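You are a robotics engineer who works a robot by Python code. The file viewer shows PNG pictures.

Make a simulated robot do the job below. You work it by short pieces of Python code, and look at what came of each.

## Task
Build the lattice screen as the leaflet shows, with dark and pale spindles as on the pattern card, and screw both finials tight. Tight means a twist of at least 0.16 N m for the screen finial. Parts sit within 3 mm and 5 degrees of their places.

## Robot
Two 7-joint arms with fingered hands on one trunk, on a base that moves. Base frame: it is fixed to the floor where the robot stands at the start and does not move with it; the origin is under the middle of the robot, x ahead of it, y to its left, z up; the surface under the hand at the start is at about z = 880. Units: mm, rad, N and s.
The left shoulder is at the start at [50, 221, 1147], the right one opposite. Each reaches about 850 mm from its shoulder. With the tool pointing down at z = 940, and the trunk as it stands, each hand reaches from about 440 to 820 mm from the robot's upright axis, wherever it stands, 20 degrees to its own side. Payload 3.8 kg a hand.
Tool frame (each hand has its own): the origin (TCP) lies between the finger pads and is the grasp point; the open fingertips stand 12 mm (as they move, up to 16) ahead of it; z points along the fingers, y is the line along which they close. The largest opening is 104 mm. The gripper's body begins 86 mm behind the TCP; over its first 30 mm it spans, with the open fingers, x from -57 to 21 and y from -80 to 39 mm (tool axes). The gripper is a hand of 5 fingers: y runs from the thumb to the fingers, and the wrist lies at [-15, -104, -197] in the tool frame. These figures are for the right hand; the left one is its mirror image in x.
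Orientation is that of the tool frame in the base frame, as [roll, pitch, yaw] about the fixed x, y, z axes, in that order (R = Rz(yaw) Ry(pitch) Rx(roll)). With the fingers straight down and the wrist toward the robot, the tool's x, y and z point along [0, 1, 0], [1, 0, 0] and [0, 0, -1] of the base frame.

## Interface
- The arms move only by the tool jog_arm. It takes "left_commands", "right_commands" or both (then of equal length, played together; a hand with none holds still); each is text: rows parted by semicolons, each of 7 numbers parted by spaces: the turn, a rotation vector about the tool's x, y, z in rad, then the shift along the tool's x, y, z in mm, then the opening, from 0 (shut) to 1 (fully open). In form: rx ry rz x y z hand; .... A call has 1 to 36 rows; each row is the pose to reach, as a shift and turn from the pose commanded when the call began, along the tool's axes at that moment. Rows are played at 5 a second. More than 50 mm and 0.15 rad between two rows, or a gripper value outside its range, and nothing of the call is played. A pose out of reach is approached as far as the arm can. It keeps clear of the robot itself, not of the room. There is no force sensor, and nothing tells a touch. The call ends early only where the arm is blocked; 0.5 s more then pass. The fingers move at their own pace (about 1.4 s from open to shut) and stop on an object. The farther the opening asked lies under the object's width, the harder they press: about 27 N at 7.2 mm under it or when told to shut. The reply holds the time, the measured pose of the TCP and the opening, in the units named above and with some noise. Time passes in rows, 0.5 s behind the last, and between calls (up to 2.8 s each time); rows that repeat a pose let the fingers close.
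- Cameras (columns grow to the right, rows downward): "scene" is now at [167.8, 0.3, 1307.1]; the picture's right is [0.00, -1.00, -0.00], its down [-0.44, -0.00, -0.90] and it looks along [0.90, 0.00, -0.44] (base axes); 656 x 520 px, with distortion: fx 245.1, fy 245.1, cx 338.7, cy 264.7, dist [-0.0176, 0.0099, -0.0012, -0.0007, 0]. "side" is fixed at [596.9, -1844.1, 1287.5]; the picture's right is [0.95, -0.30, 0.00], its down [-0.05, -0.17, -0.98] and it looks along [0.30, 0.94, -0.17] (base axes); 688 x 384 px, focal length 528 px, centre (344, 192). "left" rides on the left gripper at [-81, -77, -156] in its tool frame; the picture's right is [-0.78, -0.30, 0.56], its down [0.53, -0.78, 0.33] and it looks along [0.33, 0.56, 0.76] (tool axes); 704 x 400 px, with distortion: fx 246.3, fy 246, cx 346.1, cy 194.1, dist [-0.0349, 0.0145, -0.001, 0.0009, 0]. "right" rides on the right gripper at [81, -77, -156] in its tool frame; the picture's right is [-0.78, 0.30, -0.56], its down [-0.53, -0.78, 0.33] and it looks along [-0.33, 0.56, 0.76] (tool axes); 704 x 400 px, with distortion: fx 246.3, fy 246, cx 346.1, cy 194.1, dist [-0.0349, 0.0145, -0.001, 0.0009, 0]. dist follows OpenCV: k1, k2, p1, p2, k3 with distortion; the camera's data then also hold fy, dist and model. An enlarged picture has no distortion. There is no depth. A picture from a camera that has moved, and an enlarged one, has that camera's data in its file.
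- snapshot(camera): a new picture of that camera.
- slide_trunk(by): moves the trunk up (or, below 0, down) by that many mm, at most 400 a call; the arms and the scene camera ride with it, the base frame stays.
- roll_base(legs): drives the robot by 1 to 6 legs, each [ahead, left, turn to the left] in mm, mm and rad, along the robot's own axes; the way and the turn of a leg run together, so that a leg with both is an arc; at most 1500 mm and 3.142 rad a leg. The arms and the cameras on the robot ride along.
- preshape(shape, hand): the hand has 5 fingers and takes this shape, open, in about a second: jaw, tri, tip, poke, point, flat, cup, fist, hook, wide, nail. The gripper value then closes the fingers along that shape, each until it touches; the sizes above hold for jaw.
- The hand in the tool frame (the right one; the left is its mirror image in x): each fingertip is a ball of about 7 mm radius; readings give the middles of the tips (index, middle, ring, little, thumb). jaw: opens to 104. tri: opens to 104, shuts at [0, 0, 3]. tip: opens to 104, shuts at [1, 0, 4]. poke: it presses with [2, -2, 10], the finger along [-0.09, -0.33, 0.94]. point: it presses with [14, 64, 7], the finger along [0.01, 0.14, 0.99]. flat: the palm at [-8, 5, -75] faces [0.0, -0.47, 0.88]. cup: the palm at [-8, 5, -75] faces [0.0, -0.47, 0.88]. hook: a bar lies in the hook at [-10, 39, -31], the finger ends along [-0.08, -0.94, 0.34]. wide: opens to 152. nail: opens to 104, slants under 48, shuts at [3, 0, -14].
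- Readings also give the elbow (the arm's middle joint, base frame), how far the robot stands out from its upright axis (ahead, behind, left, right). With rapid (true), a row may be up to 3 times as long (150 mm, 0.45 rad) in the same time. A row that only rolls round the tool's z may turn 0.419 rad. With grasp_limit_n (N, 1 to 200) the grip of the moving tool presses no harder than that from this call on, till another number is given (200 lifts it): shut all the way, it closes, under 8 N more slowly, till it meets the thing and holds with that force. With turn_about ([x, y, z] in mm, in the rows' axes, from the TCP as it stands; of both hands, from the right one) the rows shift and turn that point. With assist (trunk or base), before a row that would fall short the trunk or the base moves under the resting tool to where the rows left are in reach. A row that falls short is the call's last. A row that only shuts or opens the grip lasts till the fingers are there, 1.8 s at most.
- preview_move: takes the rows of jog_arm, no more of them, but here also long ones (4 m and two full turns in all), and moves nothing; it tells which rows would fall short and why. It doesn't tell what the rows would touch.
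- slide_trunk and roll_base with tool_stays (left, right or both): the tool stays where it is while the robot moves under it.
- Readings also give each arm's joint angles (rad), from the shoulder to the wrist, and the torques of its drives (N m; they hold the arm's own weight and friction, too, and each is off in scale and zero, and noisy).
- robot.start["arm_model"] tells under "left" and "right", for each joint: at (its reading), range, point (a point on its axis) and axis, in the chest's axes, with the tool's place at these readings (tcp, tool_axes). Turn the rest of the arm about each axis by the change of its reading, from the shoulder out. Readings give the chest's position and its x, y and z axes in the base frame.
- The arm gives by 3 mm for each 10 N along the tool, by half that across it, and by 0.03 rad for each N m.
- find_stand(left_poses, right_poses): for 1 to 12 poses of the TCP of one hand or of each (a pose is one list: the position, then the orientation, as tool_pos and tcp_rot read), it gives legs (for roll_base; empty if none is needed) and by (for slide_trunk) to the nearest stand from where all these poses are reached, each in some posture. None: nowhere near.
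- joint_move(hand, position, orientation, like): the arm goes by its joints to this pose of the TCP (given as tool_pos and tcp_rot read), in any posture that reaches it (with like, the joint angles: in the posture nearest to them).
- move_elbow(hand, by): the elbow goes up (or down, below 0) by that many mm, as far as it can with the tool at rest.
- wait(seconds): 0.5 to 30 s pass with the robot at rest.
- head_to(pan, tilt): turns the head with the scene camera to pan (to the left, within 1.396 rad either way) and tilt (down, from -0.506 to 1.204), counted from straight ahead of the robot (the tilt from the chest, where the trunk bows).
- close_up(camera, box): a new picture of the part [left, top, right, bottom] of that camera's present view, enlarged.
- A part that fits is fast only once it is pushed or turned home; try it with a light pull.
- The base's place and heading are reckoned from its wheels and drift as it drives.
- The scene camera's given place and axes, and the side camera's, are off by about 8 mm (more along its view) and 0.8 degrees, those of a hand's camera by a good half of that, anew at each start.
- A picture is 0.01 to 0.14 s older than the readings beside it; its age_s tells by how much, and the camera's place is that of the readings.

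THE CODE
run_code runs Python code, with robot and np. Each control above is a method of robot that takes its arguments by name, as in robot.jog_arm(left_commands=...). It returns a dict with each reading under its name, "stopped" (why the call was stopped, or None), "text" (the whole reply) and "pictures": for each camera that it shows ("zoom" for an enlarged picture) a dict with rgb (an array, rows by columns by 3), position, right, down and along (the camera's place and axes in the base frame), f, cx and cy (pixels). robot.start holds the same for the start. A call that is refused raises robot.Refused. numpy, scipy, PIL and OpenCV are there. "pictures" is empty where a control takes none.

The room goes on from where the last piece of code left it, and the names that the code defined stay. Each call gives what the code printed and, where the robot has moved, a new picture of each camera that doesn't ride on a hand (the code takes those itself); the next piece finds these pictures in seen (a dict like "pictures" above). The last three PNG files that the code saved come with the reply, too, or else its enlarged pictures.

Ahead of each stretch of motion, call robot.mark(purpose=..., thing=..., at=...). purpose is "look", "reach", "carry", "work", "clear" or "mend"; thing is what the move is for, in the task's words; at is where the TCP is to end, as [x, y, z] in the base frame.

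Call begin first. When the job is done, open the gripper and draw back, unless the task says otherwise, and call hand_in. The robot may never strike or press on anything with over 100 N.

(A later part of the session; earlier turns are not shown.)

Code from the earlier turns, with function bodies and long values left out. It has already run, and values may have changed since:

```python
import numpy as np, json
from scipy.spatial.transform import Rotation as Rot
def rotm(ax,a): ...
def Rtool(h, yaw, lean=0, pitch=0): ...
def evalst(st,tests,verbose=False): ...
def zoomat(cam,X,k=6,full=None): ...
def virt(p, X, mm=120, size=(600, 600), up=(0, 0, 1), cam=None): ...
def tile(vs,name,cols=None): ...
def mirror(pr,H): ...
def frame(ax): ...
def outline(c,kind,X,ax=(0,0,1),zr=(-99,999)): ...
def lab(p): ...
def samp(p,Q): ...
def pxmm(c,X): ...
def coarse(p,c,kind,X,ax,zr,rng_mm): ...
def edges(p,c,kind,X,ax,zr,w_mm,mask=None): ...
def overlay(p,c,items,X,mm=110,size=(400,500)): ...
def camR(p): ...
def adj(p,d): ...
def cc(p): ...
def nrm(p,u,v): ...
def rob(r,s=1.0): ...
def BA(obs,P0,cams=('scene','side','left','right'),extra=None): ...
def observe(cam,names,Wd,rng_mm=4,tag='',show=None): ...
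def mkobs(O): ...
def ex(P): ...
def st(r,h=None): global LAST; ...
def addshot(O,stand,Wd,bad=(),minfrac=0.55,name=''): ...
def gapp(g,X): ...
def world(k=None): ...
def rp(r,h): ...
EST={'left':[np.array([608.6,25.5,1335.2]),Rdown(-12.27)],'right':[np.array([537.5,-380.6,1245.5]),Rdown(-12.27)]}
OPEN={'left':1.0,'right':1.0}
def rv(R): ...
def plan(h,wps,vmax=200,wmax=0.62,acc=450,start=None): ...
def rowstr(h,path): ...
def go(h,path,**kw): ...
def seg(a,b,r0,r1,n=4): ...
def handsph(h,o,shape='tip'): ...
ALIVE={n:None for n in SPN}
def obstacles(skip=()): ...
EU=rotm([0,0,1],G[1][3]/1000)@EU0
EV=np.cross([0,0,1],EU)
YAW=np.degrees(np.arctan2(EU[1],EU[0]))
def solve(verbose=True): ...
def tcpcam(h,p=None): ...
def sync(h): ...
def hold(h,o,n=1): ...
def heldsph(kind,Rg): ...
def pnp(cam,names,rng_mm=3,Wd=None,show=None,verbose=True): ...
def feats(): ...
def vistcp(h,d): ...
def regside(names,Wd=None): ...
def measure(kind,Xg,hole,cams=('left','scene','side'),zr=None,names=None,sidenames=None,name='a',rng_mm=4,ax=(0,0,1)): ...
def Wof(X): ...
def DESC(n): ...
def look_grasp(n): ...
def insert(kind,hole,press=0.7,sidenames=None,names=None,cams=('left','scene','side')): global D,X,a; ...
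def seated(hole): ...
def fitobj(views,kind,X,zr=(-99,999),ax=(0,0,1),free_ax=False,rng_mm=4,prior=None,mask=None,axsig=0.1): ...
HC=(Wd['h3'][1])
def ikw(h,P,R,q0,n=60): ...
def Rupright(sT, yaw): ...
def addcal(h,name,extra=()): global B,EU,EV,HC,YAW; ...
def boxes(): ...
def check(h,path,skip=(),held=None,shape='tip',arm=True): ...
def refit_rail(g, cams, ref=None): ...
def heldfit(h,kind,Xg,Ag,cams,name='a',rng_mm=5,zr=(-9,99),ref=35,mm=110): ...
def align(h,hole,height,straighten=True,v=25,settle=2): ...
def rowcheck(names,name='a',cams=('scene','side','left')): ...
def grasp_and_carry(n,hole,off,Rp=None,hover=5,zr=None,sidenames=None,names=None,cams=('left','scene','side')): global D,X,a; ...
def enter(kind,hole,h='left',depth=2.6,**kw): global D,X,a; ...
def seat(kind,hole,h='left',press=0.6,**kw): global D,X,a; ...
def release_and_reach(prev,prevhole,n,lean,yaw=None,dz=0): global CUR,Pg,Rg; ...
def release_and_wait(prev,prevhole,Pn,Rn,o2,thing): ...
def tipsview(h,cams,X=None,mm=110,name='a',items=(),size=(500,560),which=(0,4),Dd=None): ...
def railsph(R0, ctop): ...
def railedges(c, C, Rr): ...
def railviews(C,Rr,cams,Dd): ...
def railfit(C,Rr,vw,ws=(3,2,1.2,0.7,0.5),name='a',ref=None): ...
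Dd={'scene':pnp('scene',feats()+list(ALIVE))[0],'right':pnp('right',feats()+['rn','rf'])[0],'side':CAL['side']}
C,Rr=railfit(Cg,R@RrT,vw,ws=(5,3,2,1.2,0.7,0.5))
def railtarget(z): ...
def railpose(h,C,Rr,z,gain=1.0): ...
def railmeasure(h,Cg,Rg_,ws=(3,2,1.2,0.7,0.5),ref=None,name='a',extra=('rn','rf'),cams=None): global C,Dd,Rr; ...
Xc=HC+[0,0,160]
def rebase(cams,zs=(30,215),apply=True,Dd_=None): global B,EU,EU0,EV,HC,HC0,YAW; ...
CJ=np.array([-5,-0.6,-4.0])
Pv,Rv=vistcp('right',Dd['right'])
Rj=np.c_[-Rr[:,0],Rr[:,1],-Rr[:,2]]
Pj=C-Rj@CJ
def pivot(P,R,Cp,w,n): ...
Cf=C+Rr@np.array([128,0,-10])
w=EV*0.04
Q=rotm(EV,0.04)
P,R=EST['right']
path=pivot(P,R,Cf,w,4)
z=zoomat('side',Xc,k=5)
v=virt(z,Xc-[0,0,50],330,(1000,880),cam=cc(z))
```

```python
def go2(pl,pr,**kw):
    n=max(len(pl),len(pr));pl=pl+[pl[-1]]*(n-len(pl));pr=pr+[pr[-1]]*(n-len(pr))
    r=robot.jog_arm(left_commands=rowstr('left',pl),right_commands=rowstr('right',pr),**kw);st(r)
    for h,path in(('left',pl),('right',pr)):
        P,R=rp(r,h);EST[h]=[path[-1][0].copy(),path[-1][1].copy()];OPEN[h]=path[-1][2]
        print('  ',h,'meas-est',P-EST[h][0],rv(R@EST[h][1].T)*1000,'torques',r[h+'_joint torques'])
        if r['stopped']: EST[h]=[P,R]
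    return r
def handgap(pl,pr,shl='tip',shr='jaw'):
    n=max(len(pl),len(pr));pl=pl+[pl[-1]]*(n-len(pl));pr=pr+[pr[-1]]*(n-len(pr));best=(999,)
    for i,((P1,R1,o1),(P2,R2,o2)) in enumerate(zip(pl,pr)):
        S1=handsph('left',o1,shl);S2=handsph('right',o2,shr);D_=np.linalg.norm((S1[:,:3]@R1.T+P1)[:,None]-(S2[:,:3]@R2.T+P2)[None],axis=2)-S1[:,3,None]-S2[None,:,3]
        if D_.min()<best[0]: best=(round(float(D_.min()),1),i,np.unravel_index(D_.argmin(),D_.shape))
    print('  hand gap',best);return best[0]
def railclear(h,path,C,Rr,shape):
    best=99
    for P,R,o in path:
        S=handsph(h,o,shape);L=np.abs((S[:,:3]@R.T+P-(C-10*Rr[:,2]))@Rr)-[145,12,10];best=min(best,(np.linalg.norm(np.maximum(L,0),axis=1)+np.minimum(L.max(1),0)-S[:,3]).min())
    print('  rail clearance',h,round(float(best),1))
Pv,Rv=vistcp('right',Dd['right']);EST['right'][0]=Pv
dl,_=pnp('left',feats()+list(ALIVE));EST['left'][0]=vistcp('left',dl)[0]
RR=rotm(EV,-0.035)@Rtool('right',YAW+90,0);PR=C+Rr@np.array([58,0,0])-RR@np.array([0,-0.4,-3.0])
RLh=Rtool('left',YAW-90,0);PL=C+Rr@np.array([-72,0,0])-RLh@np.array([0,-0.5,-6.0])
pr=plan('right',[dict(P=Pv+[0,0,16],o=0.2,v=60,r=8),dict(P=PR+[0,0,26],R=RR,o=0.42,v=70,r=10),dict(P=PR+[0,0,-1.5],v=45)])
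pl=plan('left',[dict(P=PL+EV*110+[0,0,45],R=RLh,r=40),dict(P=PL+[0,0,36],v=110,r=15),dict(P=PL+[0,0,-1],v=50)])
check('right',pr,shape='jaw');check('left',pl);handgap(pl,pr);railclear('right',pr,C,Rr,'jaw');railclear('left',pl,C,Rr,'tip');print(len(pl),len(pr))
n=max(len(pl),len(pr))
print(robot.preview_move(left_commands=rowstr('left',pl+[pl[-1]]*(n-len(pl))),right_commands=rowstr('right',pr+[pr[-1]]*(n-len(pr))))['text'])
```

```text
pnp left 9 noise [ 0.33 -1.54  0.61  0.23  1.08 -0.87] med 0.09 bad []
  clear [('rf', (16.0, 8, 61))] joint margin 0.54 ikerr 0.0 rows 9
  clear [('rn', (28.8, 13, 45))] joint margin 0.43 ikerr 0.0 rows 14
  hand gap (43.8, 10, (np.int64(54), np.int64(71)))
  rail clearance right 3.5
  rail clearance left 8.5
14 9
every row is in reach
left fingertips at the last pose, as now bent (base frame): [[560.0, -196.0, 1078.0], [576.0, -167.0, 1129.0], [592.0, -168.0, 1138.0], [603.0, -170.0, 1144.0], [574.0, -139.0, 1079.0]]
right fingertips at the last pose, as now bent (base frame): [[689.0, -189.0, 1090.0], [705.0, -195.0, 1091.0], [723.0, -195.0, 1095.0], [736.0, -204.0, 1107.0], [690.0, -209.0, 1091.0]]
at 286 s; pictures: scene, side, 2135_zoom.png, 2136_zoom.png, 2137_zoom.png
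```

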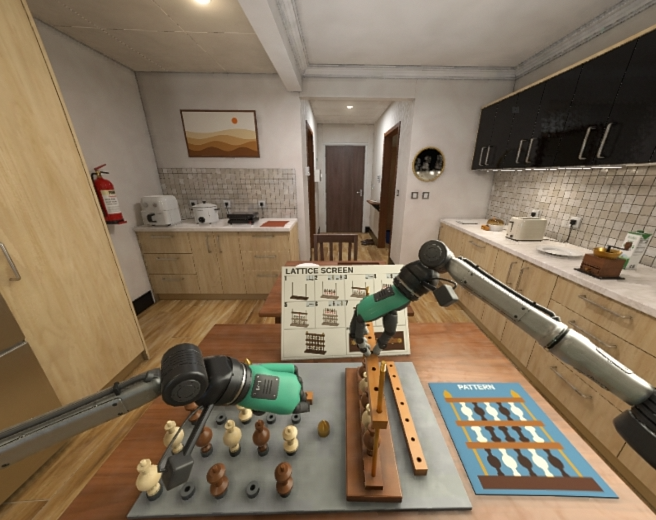

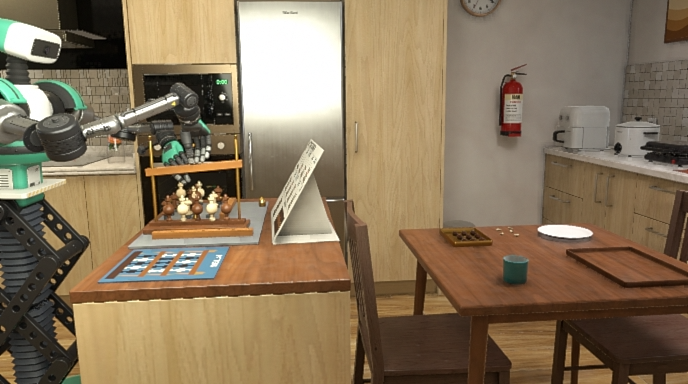

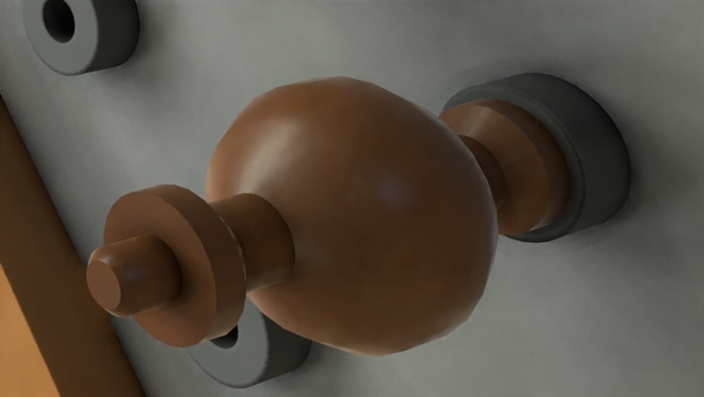

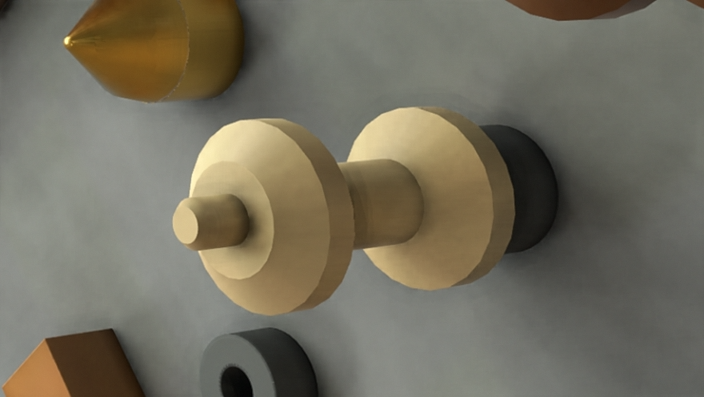

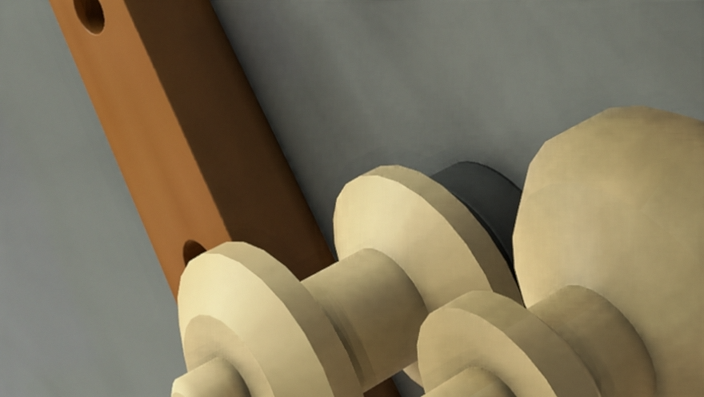

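```python
robot.mark(purpose='mend',thing='first rail',at=[float(x) for x in PR])
go2(pl+[pl[-1]]*2,pr)
def both(Cg,Rg_,ws=(3,2,1.2,0.7,0.5),ref=None):
    railmeasure('right',Cg,Rg_,ws=ws,ref=ref,extra=(),cams=['right','left','scene','side'])
    P,R=vistcp('left',Dd['left']);print('  left vis-est',P-EST['left'][0],'top centre in tool',R.T@(C-P),'rail x in tool',R.T@Rr[:,0]*100)
    for h in('left','right'):
        P,R=vistcp(h,Dd[h]);T=np.array(LAST[h+'_fingertips']);print('  ',h,'tips in rail',[Rr.T@(P+R@t_-C) for t_ in (T[[0,4]] if h=='left' else T)])
both(C,Rr,ref=HC[2]+70)
```

```text
t=289.3 stopped=None
 left: pos [566.1, -168.3, 1082.4] rot [-3.141, 0.002, -0.251] w 41.8 q [1.346, 0.342, -1.178, 1.482, 1.623, -1.288, -0.56] elbow [485.2, 220.7, 1201.2]
 right: pos [694.7, -201.1, 1093.8] rot [3.137, 0.032, 2.892] w 43.9 q [1.395, 0.363, -1.0, 0.944, 1.655, -1.477, -1.038] elbow [358.7, -356.2, 1222.0]
   left meas-est [0.82 0.68 0.81] [1.07 1.79 0.35] torques [17.16, -0.41, 8.19, 2.73, 0.42, 0.72, 0.0]
   right meas-est [ 3.61 -0.52 -0.22] [5.19 1.77 1.91] torques [23.09, 0.18, 7.84, 4.6, 0.58, 0.41, -0.27]
  pnp right 10 noise [-1.28 -0.39  1.46 -0.72 -2.44 -0.67] med 0.06 bad []
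no features left
  pnp scene 23 noise [ 0.15  0.45 -0.46  0.49 -0.18  0.16] med 0.11 bad []
  rail 831 / 1304 near hole-rod [ 1.13  0.45 74.77] far [ 0.39  0.12 94.25] roll deg 1.56
  vis-est [ 2.17 -0.24 -1.6 ] top centre in tool [59.94 -0.36 -3.29] rail x in tool [-99.88  -0.31  -4.8 ]
  left vis-est [ 0.72  0.95 -0.24] top centre in tool [ 71.39   0.61 -12.85] rail x in tool [99.69  0.01 -7.86]
   left tips in rail [array([-72.84, -27.65,  -9.76]), array([-72.69,  31.14, -10.56])]
   right tips in rail [array([ 54.24,  29.78, -10.55]), array([ 70.62,  29.41, -11.53]), array([87.59, 28.94, -8.22]), array([102.41,  31.35,   2.32]), array([ 59.39, -29.66,  -8.01])]
at 289 s; pictures: scene, side, a.png
```

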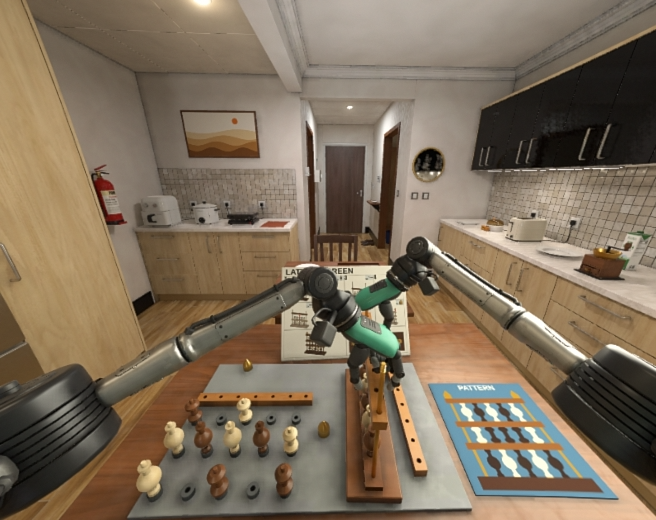

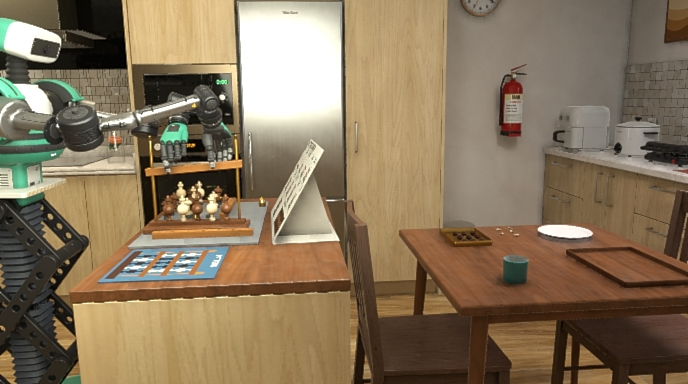

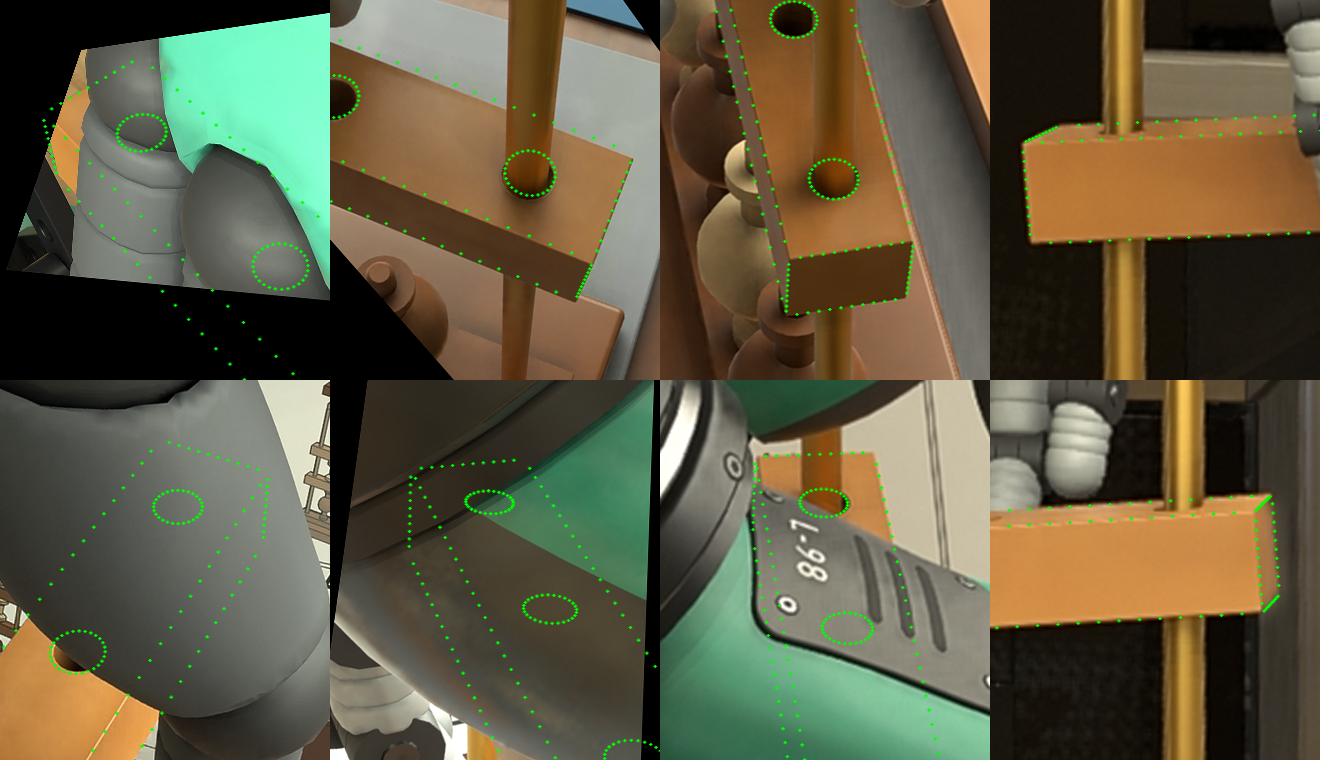

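```python
P,R=EST['left'];go('left',[(P-1.3*EV,R,OPEN['left']),(P-1.3*EV,R,0.0)],grasp_limit_n=12)
P,R=EST['right'];path=[(P,R,0.0)]+[(P+[0,0,-z],rotm(EV,0.002*z)@R,0.0) for z in (2,4,6,8,9,9,9)]
go('right',path,grasp_limit_n=27);print(LAST['right_joint torques'])
both(C-[0,0,2],rotm(EV,0.015)@Rr,ws=(6,4,2,1.2,0.7,0.5),ref=HC[2]+70)
```

```text
t=291.1 stopped=None
 left: pos [567.9, -168.6, 1082.1] rot [-3.141, 0.0, -0.251] w 18.0 q [1.37, 0.347, -1.203, 1.478, 1.646, -1.274, -0.559] elbow [486.5, 226.2, 1201.7]
  rows 2 meas-est [2.95 1.63 0.51] [ 0.57 -0.15  0.35] tips [-0.2, 14.9, 3.9] [0.7, -18.6, 2.3]
t=294.0 stopped=None
 right: pos [692.8, -200.1, 1092.7] rot [3.135, 0.03, 2.896] w 15.9 q [1.396, 0.358, -0.997, 0.939, 1.655, -1.48, -1.042] elbow [359.7, -355.5, 1218.8]
  rows 8 meas-est [1.71 0.48 7.68] [  3.19 -14.22   5.91] tips [5.0, 15.0, 4.0] [0.5, -18.3, 2.2]
clock: 294.0
left_tool_pos: [567.7, -168.5, 1082.1]
left_tcp_rot: [-3.141, 0.0, -0.251]
left_grip_width: 18.0
left_shape: tip
left_fingertips: [[-0.2, 14.9, 3.9], [9.6, -2.1, -58.4], [25.0, -5.2, -66.1], [36.8, -5.6, -70.1], [0.7, -18.6, 2.3]]
left_joint angles: [1.37, 0.346, -1.203, 1.477, 1.646, -1.274, -0.56]
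left_joint torques: [17.1, -1.83, 8.39, 2.97, 0.82, 0.72, 0.04]
left_elbow: [486.8, 221.6, 1205.5]
right_tool_pos: [692.8, -200.1, 1092.7]
right_tcp_rot: [3.135, 0.03, 2.896]
right_grip_width: 15.9
right_shape: jaw
right_fingertips: [[5.0, 15.0, 4.0], [-9.4, 15.4, 3.3], [-27.7, 15.3, 0
[12.74, 0.87, 1.43, 2.65, -0.22, -0.86, -0.14]
  pnp right 10 noise [-1.54 -1.8   0.18  1.19 -3.48  0.39] med 0.07 bad []
no features left
  pnp scene 23 noise [ 0.15  0.31 -0.32  0.16 -0.17  0.12] med 0.11 bad []
  rail 805 / 1148 near hole-rod [ 1.05  0.41 75.05] far [ 0.35  0.14 93.96] roll deg 1.7
  vis-est [ 0.2   0.82 -1.25] top centre in tool [59.31 -1.55 -4.17] rail x in tool [-99.89  -0.79  -4.7 ]
  left vis-est [ 0.74  1.82 -0.81] top centre in tool [ 71.59   0.2  -13.31] rail x in tool [99.72 -0.03 -7.48]
   left tips in rail [array([-72.88, -15.  , -11.37]), array([-71.85,  18.53, -10.78])]
   right tips in rail [array([ 53.73,  16.7 , -11.13]), array([ 68.15,  17.21, -11.12]), array([86.58, 17.32, -8.79]), array([103.2 ,  13.55,   3.44]), array([ 58.57, -16.51,  -8.73])]
at 294 s; pictures: scene, side, a.png
```

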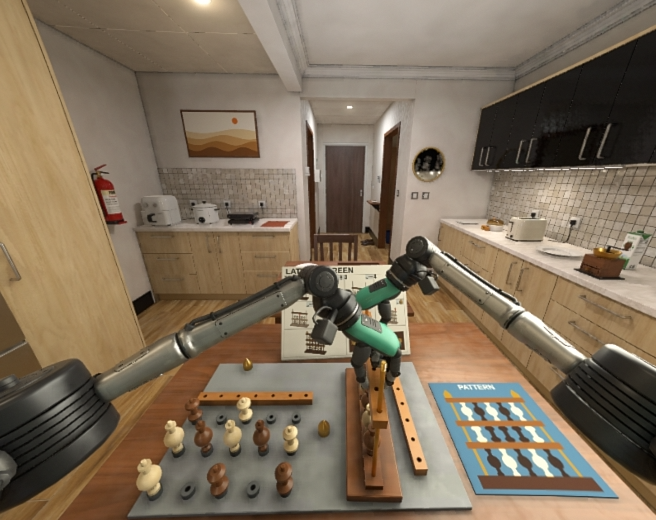

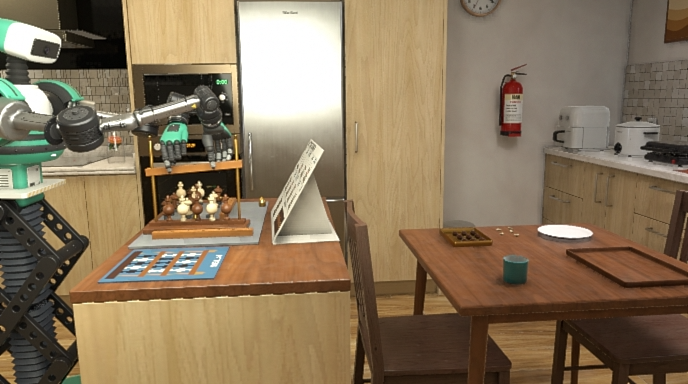

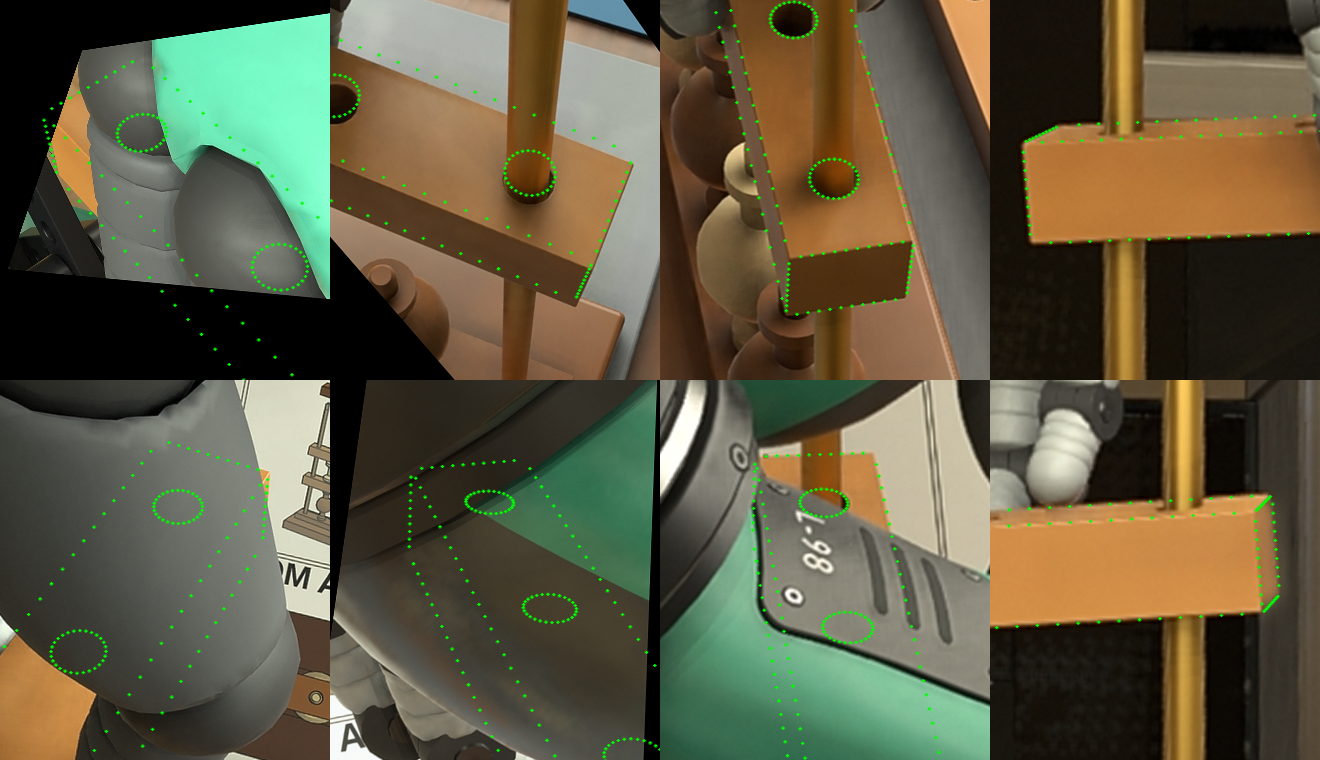

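```python
EST['right']=[path[-1][0].copy(),path[-1][1].copy()]
def go(h,path,**kw):
    r=robot.jog_arm(**{h+'_commands':rowstr(h,path)},**kw);st(r,h)
    P,R=rp(r,h);EST[h]=[path[-1][0].copy(),path[-1][1].copy()];OPEN[h]=path[-1][2]
    print('  rows',len(path),'meas-est',P-EST[h][0],rv(R@EST[h][1].T)*1000,'tips',r[h+'_fingertips'][0],r[h+'_fingertips'][4])
    if r['stopped']: EST[h]=[P,R]
    return r
P,R=EST['left'];pl=[(P+[0,0,z],R,0.0) for z in (0.01,1.5,3,4.5,6,7,7,7)]
go('left',pl,grasp_limit_n=24);print(LAST['left_joint torques'],LAST['right_joint torques'],LAST['right_tool_pos'])
def both(Cg,Rg_,ws=(3,2,1.2,0.7,0.5),ref=None,cams=('right','scene','side')):
    railmeasure('right',Cg,Rg_,ws=ws,ref=ref,extra=(),cams=list(cams))
    for h in('left','right'):
        P,R=vistcp(h,Dd[h]) if h in Dd else tcpcam(h);T=np.array(LAST[h+'_fingertips']);print('  ',h,'tips in rail',[Rr.T@(P+R@t_-C) for t_ in (T[[0,4]] if h=='left' else T[[0,2,3,4]])])
    z=zoomat('side',C,k=5);v=virt(z,C,150,(1300,600),cam=cc(z));tile([v],'b')
both(C,rotm(EV,0.015)@Rr,ws=(7,4,2,1.2,0.7,0.5),ref=HC[2]+70)
```

```text
t=295.9 stopped=None
 left: pos [566.8, -168.3, 1083.4] rot [-3.139, 0.002, -0.251] w 14.6 q [1.372, 0.344, -1.201, 1.477, 1.646, -1.278, -0.557] elbow [486.8, 221.6, 1205.5]
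  rows 8 meas-est [ 1.85  1.93 -5.19] [3.01 1.29 0.34] tips [-0.9, 14.9, 3.9] [0.7, -18.6, 2.3]
[23.33, -2.21, 14.77, 4.45, 1.72, 2.27, 0.14] [12.56, 1.05, 1.45, 1.9, -0.4, -0.39, -0.12] [692.9, -200.1, 1092.7]
  pnp right 10 noise [-1.54 -1.88  0.24  1.18 -3.55  0.4 ] med 0.06 bad []
  pnp scene 23 noise [ 0.16  0.23 -0.34  0.03 -0.18  0.12] med 0.12 bad []
  rail 731 / 1081 near hole-rod [ 1.09  0.36 75.06] far [ 0.38  0.09 94.02] roll deg 1.7
  vis-est [2.02 1.3  6.43] top centre in tool [59.39 -1.58 -4.15] rail x in tool [-99.88  -0.85  -4.82]
   left tips in rail [array([-72.7 , -14.71,  -9.2 ]), array([-70.99,  18.82,  -8.61])]
   right tips in rail [array([ 53.79,  16.77, -11.18]), array([86.64, 17.41, -8.88]), array([103.28,  13.65,   3.33]), array([ 58.65, -16.44,  -8.79])]
at 296 s; pictures: scene, side, a.png, b.png
```

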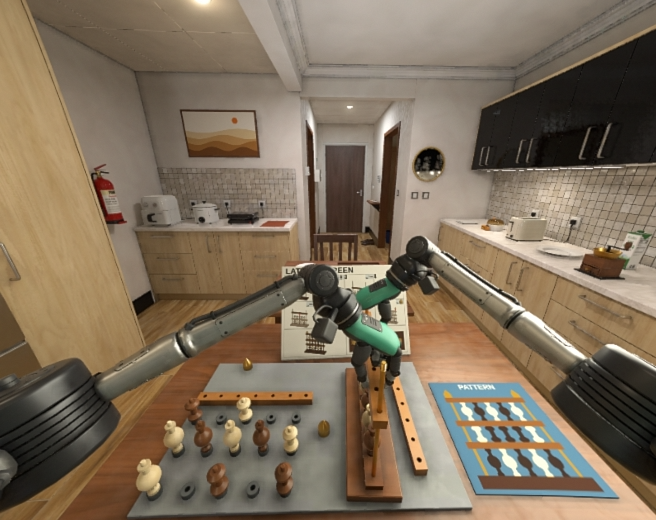

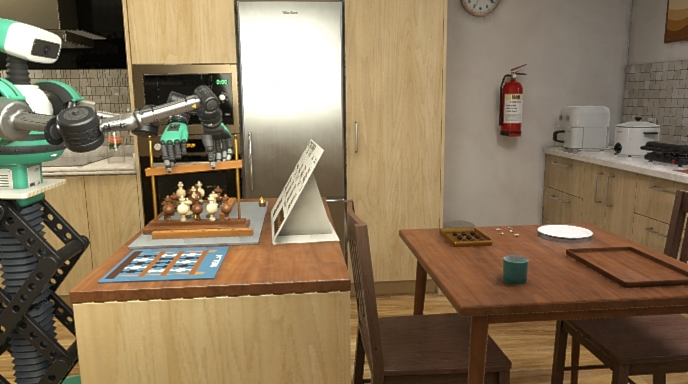

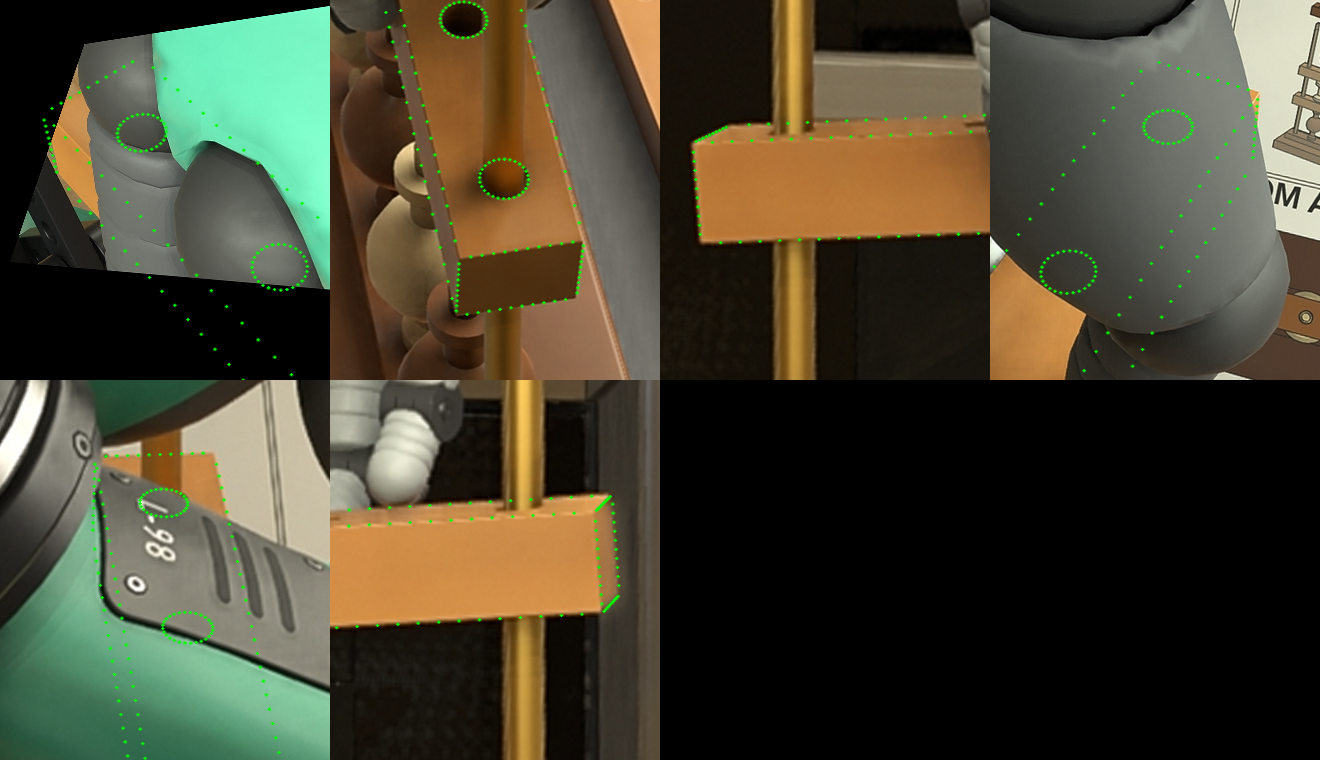

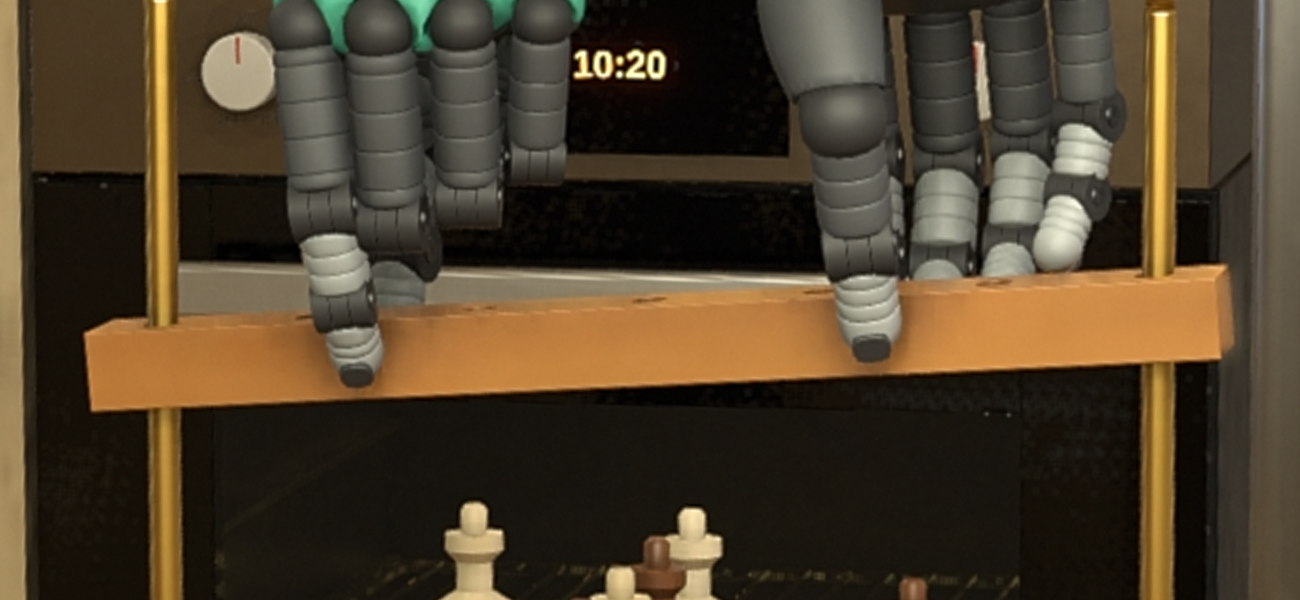

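```python
P,R=EST['left'];pl=[(P+[0,0,-z],R,0.0) for z in (2,4,6,7,7,7,7,7,7,7)]
P,R=EST['right'];Cw=C+Rr@np.array([60,0,-10]);pr=[]
for z,ro in [(1,0),(2,-0.02),(3,-0.04),(4,-0.02),(5,0.01),(5.5,0.025),(6,0),(6,-0.02),(6,-0.02),(6,-0.02)]:
    Q=rotm(EU,ro);pr.append((P+[0,0,-z]+(Q-np.eye(3))@(R@np.array([0,0,-3.5])),Q@R,0.0))
go2(pl,pr,grasp_limit_n=27)
both(C,rotm(EV,0.015)@Rr,ws=(7,4,2,1.2,0.7,0.5),ref=HC[2]+70)
```

```text
t=298.0 stopped=None
 left: pos [566.1, -169.1, 1082.4] rot [3.141, -0.004, -0.251] w 13.2 q [1.367, 0.344, -1.199, 1.475, 1.642, -1.272, -0.56] elbow [484.4, 225.2, 1206.0]
 right: pos [692.6, -198.1, 1091.3] rot [-3.128, 0.039, 2.893] w 13.4 q [1.393, 0.358, -1.002, 0.953, 1.637, -1.475, -1.03] elbow [359.1, -358.7, 1219.4]
   left meas-est [1.15 1.13 0.81] [-1.57 -3.73  0.35] torques [16.94, -2.23, 8.31, 3.44, 1.12, 0.75, 0.09]
   right meas-est [ 1.49  2.42 12.29] [  0.77 -22.9    2.59] torques [8.68, 1.36, -0.3, 0.56, -0.84, -0.76, -0.06]
  pnp right 10 noise [-1.35 -1.4   0.43 -0.42 -4.16 -0.61] med 0.07 bad []
  pnp scene 23 noise [-0.03  0.19 -0.34  0.18 -0.13 -0.08] med 0.12 bad []
  rail 709 / 1055 near hole-rod [ 0.76  0.32 75.09] far [ 0.09 -0.72 93.58] roll deg 0.37
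  vis-est [ 0.87  2.24 10.85] top centre in tool [58.22 -2.58 -6.1 ] rail x in tool [-99.93  -0.81  -3.56]
   left tips in rail [array([-73.56, -13.47,  -9.61]), array([-72.1 ,  15.13,  -9.37])]
   right tips in rail [array([ 54.1 ,  14.68, -12.52]), array([85.43, 16.2 , -9.27]), array([102.02,  13.38,   3.51]), array([ 59.02, -13.83,  -9.73])]
at 298 s; pictures: scene, side, a.png, b.png
```

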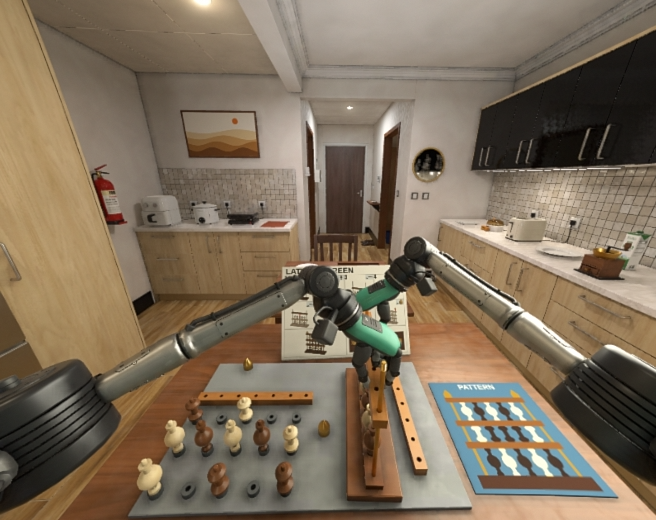

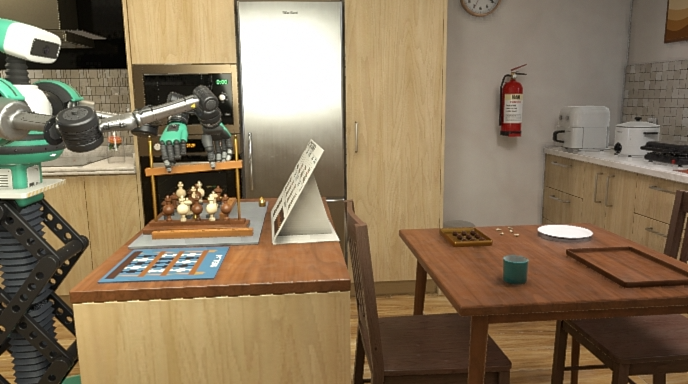

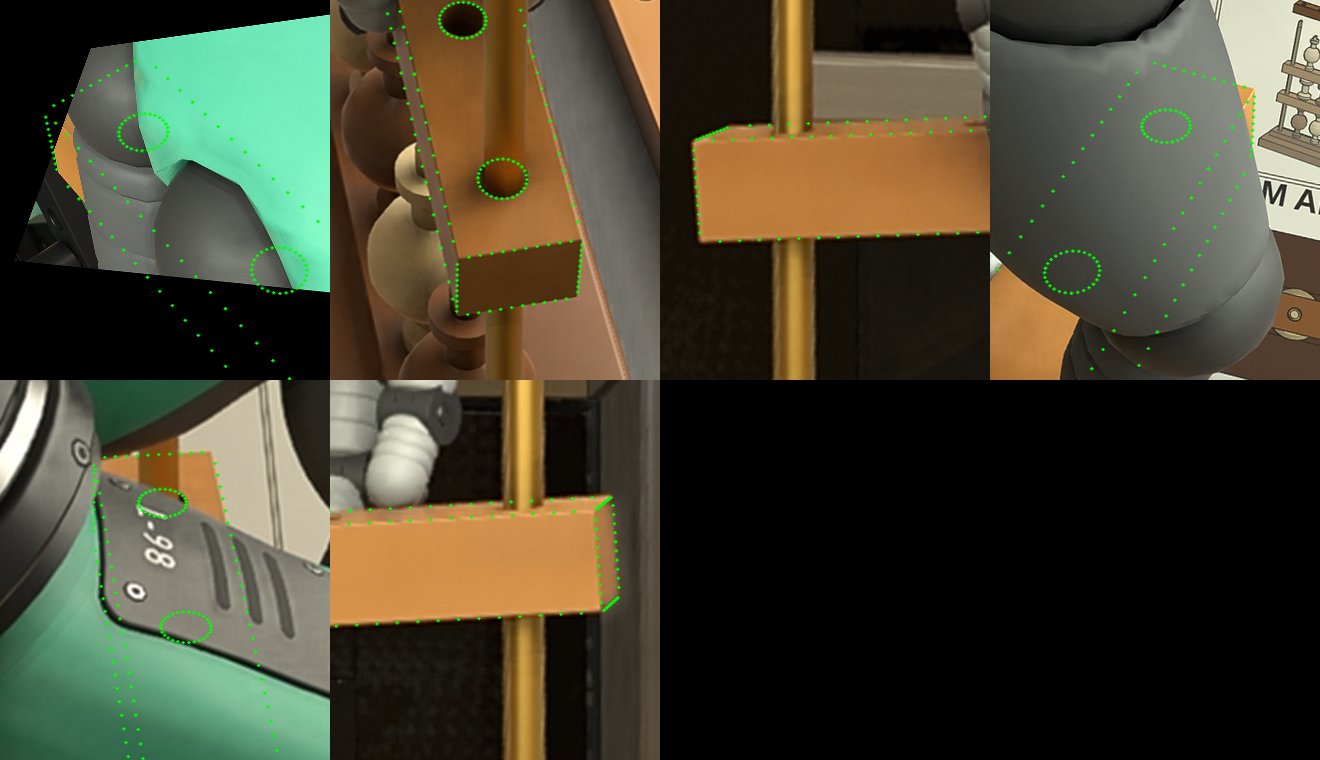

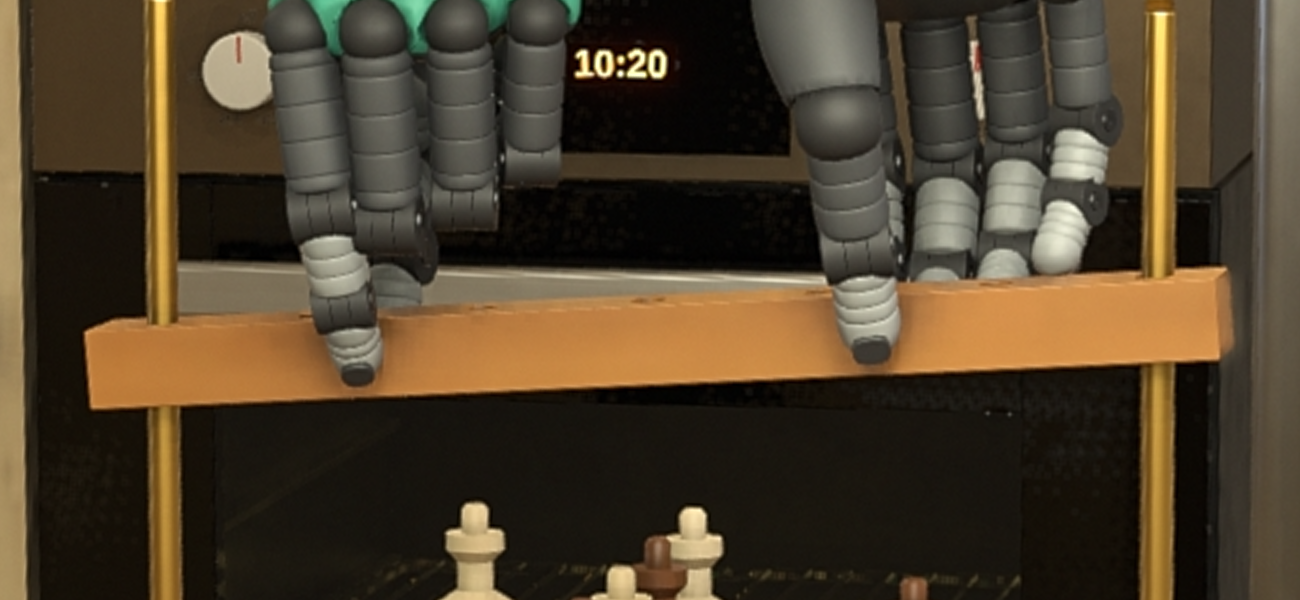

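```python
def rock(du,dzr,amp=0.035,cyc=3,back=True,dur=0):
    PL_,RL_=EST['left'];PR_,RR_=EST['right'];pl=[];pr=[]
    seq=[(0.33,0),(0.66,0),(1,0)]+[(1,s) for _ in range(cyc) for s in (1,1,-1,-1)]+[(1,0)]+([(0.5,0),(0,0),(0,0),(0,0)] if back else [(1,0)]*2)
    for i,(t,s) in enumerate(seq):
        Q=rotm(EU,amp*s);tz=min(1,(i+1)/4)
        pl.append((PL_+du*t*EU,Q@RL_,0.0));pr.append((PR_+dur*t*EU+[0,0,-dzr*tz],Q@RR_,0.0))
    go2(pl,pr)
rock(4,2,dur=1.5)
both(C,rotm(EV,0.015)@Rr,ws=(7,4,2,1.2,0.7,0.5),ref=HC[2]+70)
```

```text
t=302.1 stopped=None
 left: pos [566.6, -168.9, 1082.5] rot [3.139, -0.006, -0.25] w 12.7 q [1.356, 0.342, -1.187, 1.477, 1.632, -1.276, -0.562] elbow [484.5, 223.6, 1202.2]
 right: pos [693.1, -198.0, 1091.1] rot [-3.128, 0.039, 2.893] w 12.5 q [1.403, 0.361, -1.025, 0.948, 1.655, -1.466, -1.033] elbow [361.6, -357.9, 1220.6]
   left meas-est [1.65 1.33 0.91] [-4.   -5.17  1.34] torques [16.16, -1.98, 7.89, 3.3, 1.02, 0.66, 0.11]
   right meas-est [ 1.99  2.52 14.09] [  0.77 -22.9    2.59] torques [6.24, 1.03, -2.38, -0.32, -1.01, -0.97, -0.04]
  pnp right 10 noise [-1.41 -1.34  0.36  0.02 -4.04 -0.54] med 0.06 bad []
  pnp scene 23 noise [ 0.    0.19 -0.32  0.15 -0.17 -0.04] med 0.11 bad []
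  rail 697 / 1047 near hole-rod [ 1.03  0.29 75.07] far [ 0.36 -0.58 93.52] roll deg 0.41
  vis-est [ 1.33  2.33 12.64] top centre in tool [58.35 -2.74 -6.27] rail x in tool [-99.93  -0.75  -3.53]
   left tips in rail [array([-72.87, -12.51, -10.19]), array([-71.72,  16.5 ,  -9.41])]
   right tips in rail [array([ 54.24,  14.79, -12.71]), array([85.56, 15.59, -9.73]), array([101.81,  13.36,   2.45]), array([ 59.13, -13.72,  -9.89])]
at 302 s; pictures: scene, side, a.png, b.png
```

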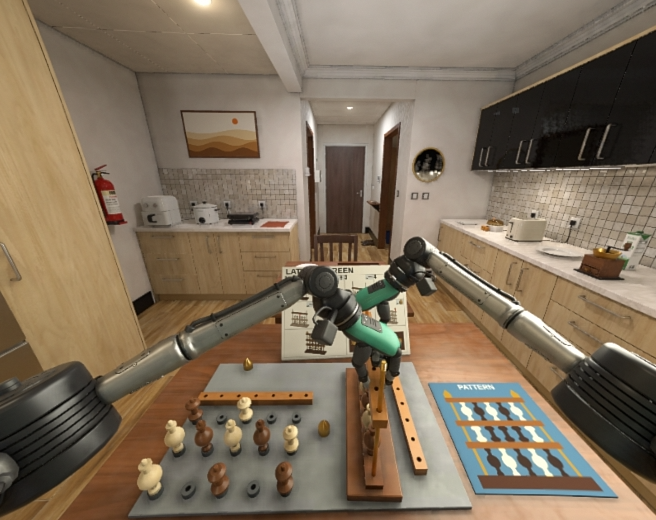

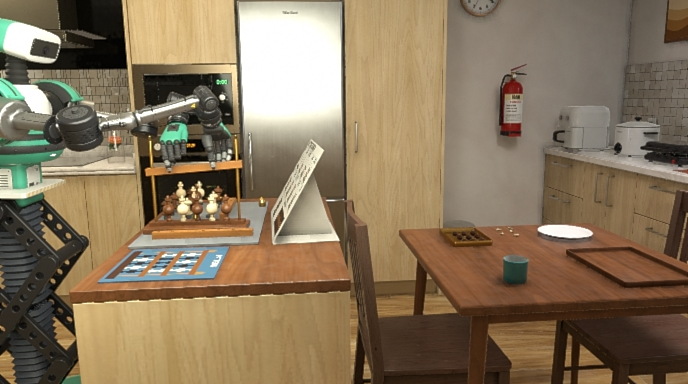

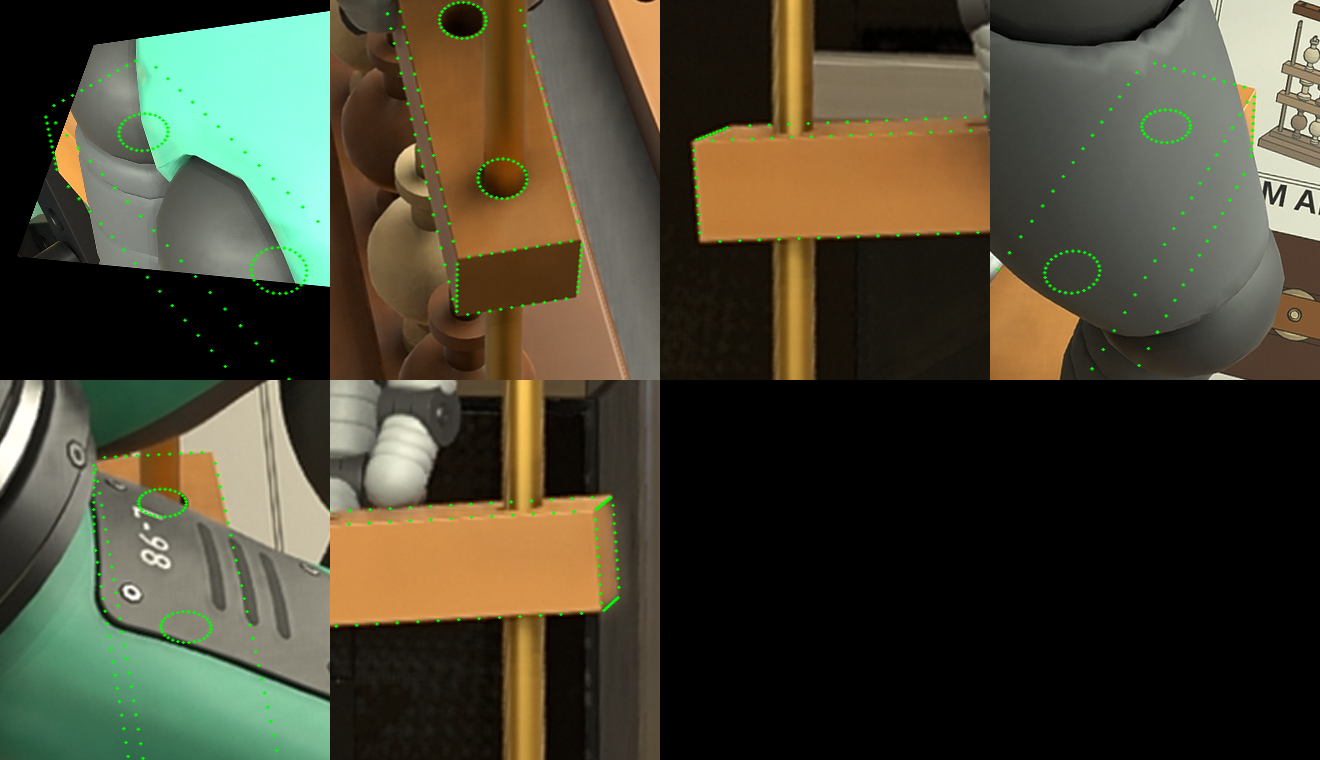

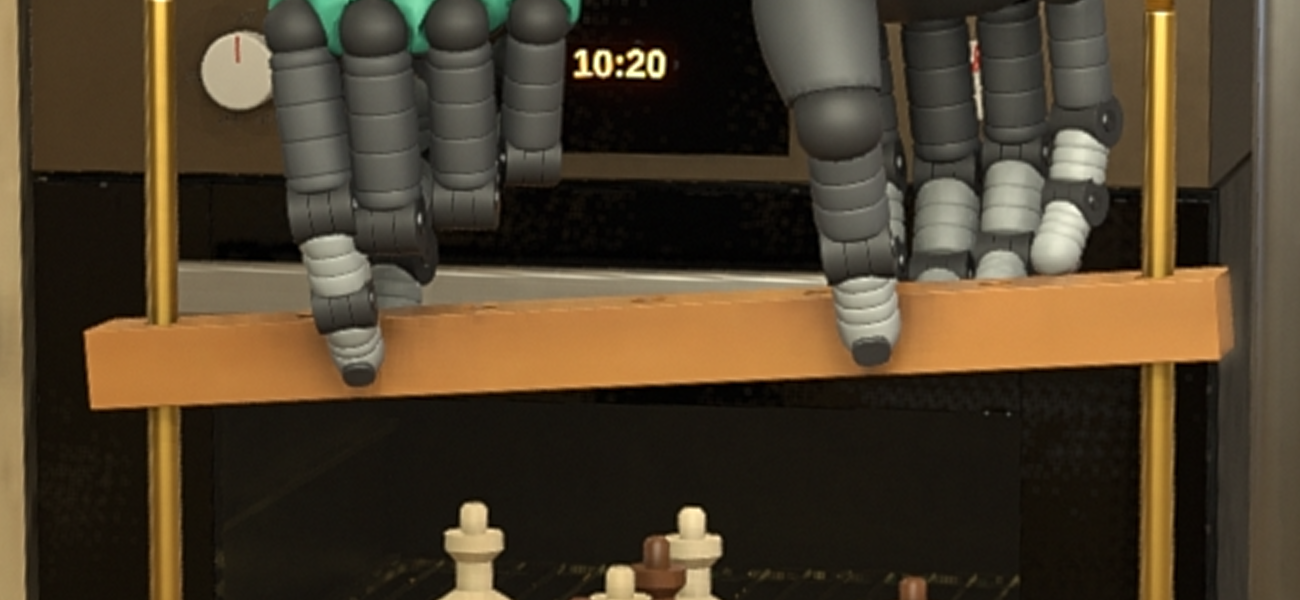

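```python
PL_,RL_=EST['left'];PR_,RR_=EST['right']
pr=[(PR_+[0,0,z]+0.5*EU*z/12,rotm(EV,-0.0012*z)@RR_,0.0) for z in (3,6,9,11,12,12,12,12,12,12)]
pl=[(PL_+[0,0,z],RL_,0.0) for z in (0.5,2,4,6,8,10,11.5,13,13,13)]
go2(pl,pr)
both(C,rotm(EV,0.015)@Rr,ws=(7,4,2,1.2,0.7,0.5),ref=HC[2]+70)
Xb=HC+[0,0,10];z=zoomat('side',Xb,k=5);tile([virt(z,Xb,110,(1400,460),cam=cc(z))],'c')
```

```text
t=304.2 stopped=None
 left: pos [569.7, -170.9, 1087.2] rot [3.14, 0.0, -0.249] w 11.9 q [1.367, 0.337, -1.182, 1.475, 1.635, -1.29, -0.552] elbow [486.3, 223.4, 1201.1]
 right: pos [694.1, -200.2, 1092.0] rot [-3.124, 0.034, 2.9] w 12.6 q [1.412, 0.36, -1.023, 0.944, 1.653, -1.48, -1.031] elbow [358.2, -354.4, 1222.4]
   left meas-est [ 4.75 -0.67 -7.39] [-1.54  0.39  2.35] torques [24.66, -2.36, 15.31, 4.52, 1.86, 1.88, 0.22]
   right meas-est [2.5  0.44 2.99] [ 1.71 -3.11  9.49] torques [18.7, 1.61, 4.66, 1.97, -0.23, -0.42, -0.14]
  pnp right 9 noise [-1.38 -2.36  0.06  1.02 -4.35  0.06] med 0.07 bad []
  pnp scene 23 noise [-0.03  0.25 -0.21 -0.06 -0.02 -0.08] med 0.13 bad []
  rail 694 / 1007 near hole-rod [ 3.   -1.71 78.97] far [ 2.55 -1.3  94.06] roll deg 0.46
  vis-est [2.85 0.45 2.37] top centre in tool [58.49 -2.45 -6.34] rail x in tool [-99.95  -0.71  -2.95]
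   left tips in rail [array([-72.19, -14.19,  -7.63]), array([-70.27,  15.31,  -7.65])]
   right tips in rail [array([ 54.46,  14.41, -12.55]), array([85.76, 15.22, -9.39]), array([100.83,  13.24,   2.43]), array([ 59.33, -14.08,  -9.52])]
at 304 s; pictures: scene, side, a.png, b.png, c.png
```

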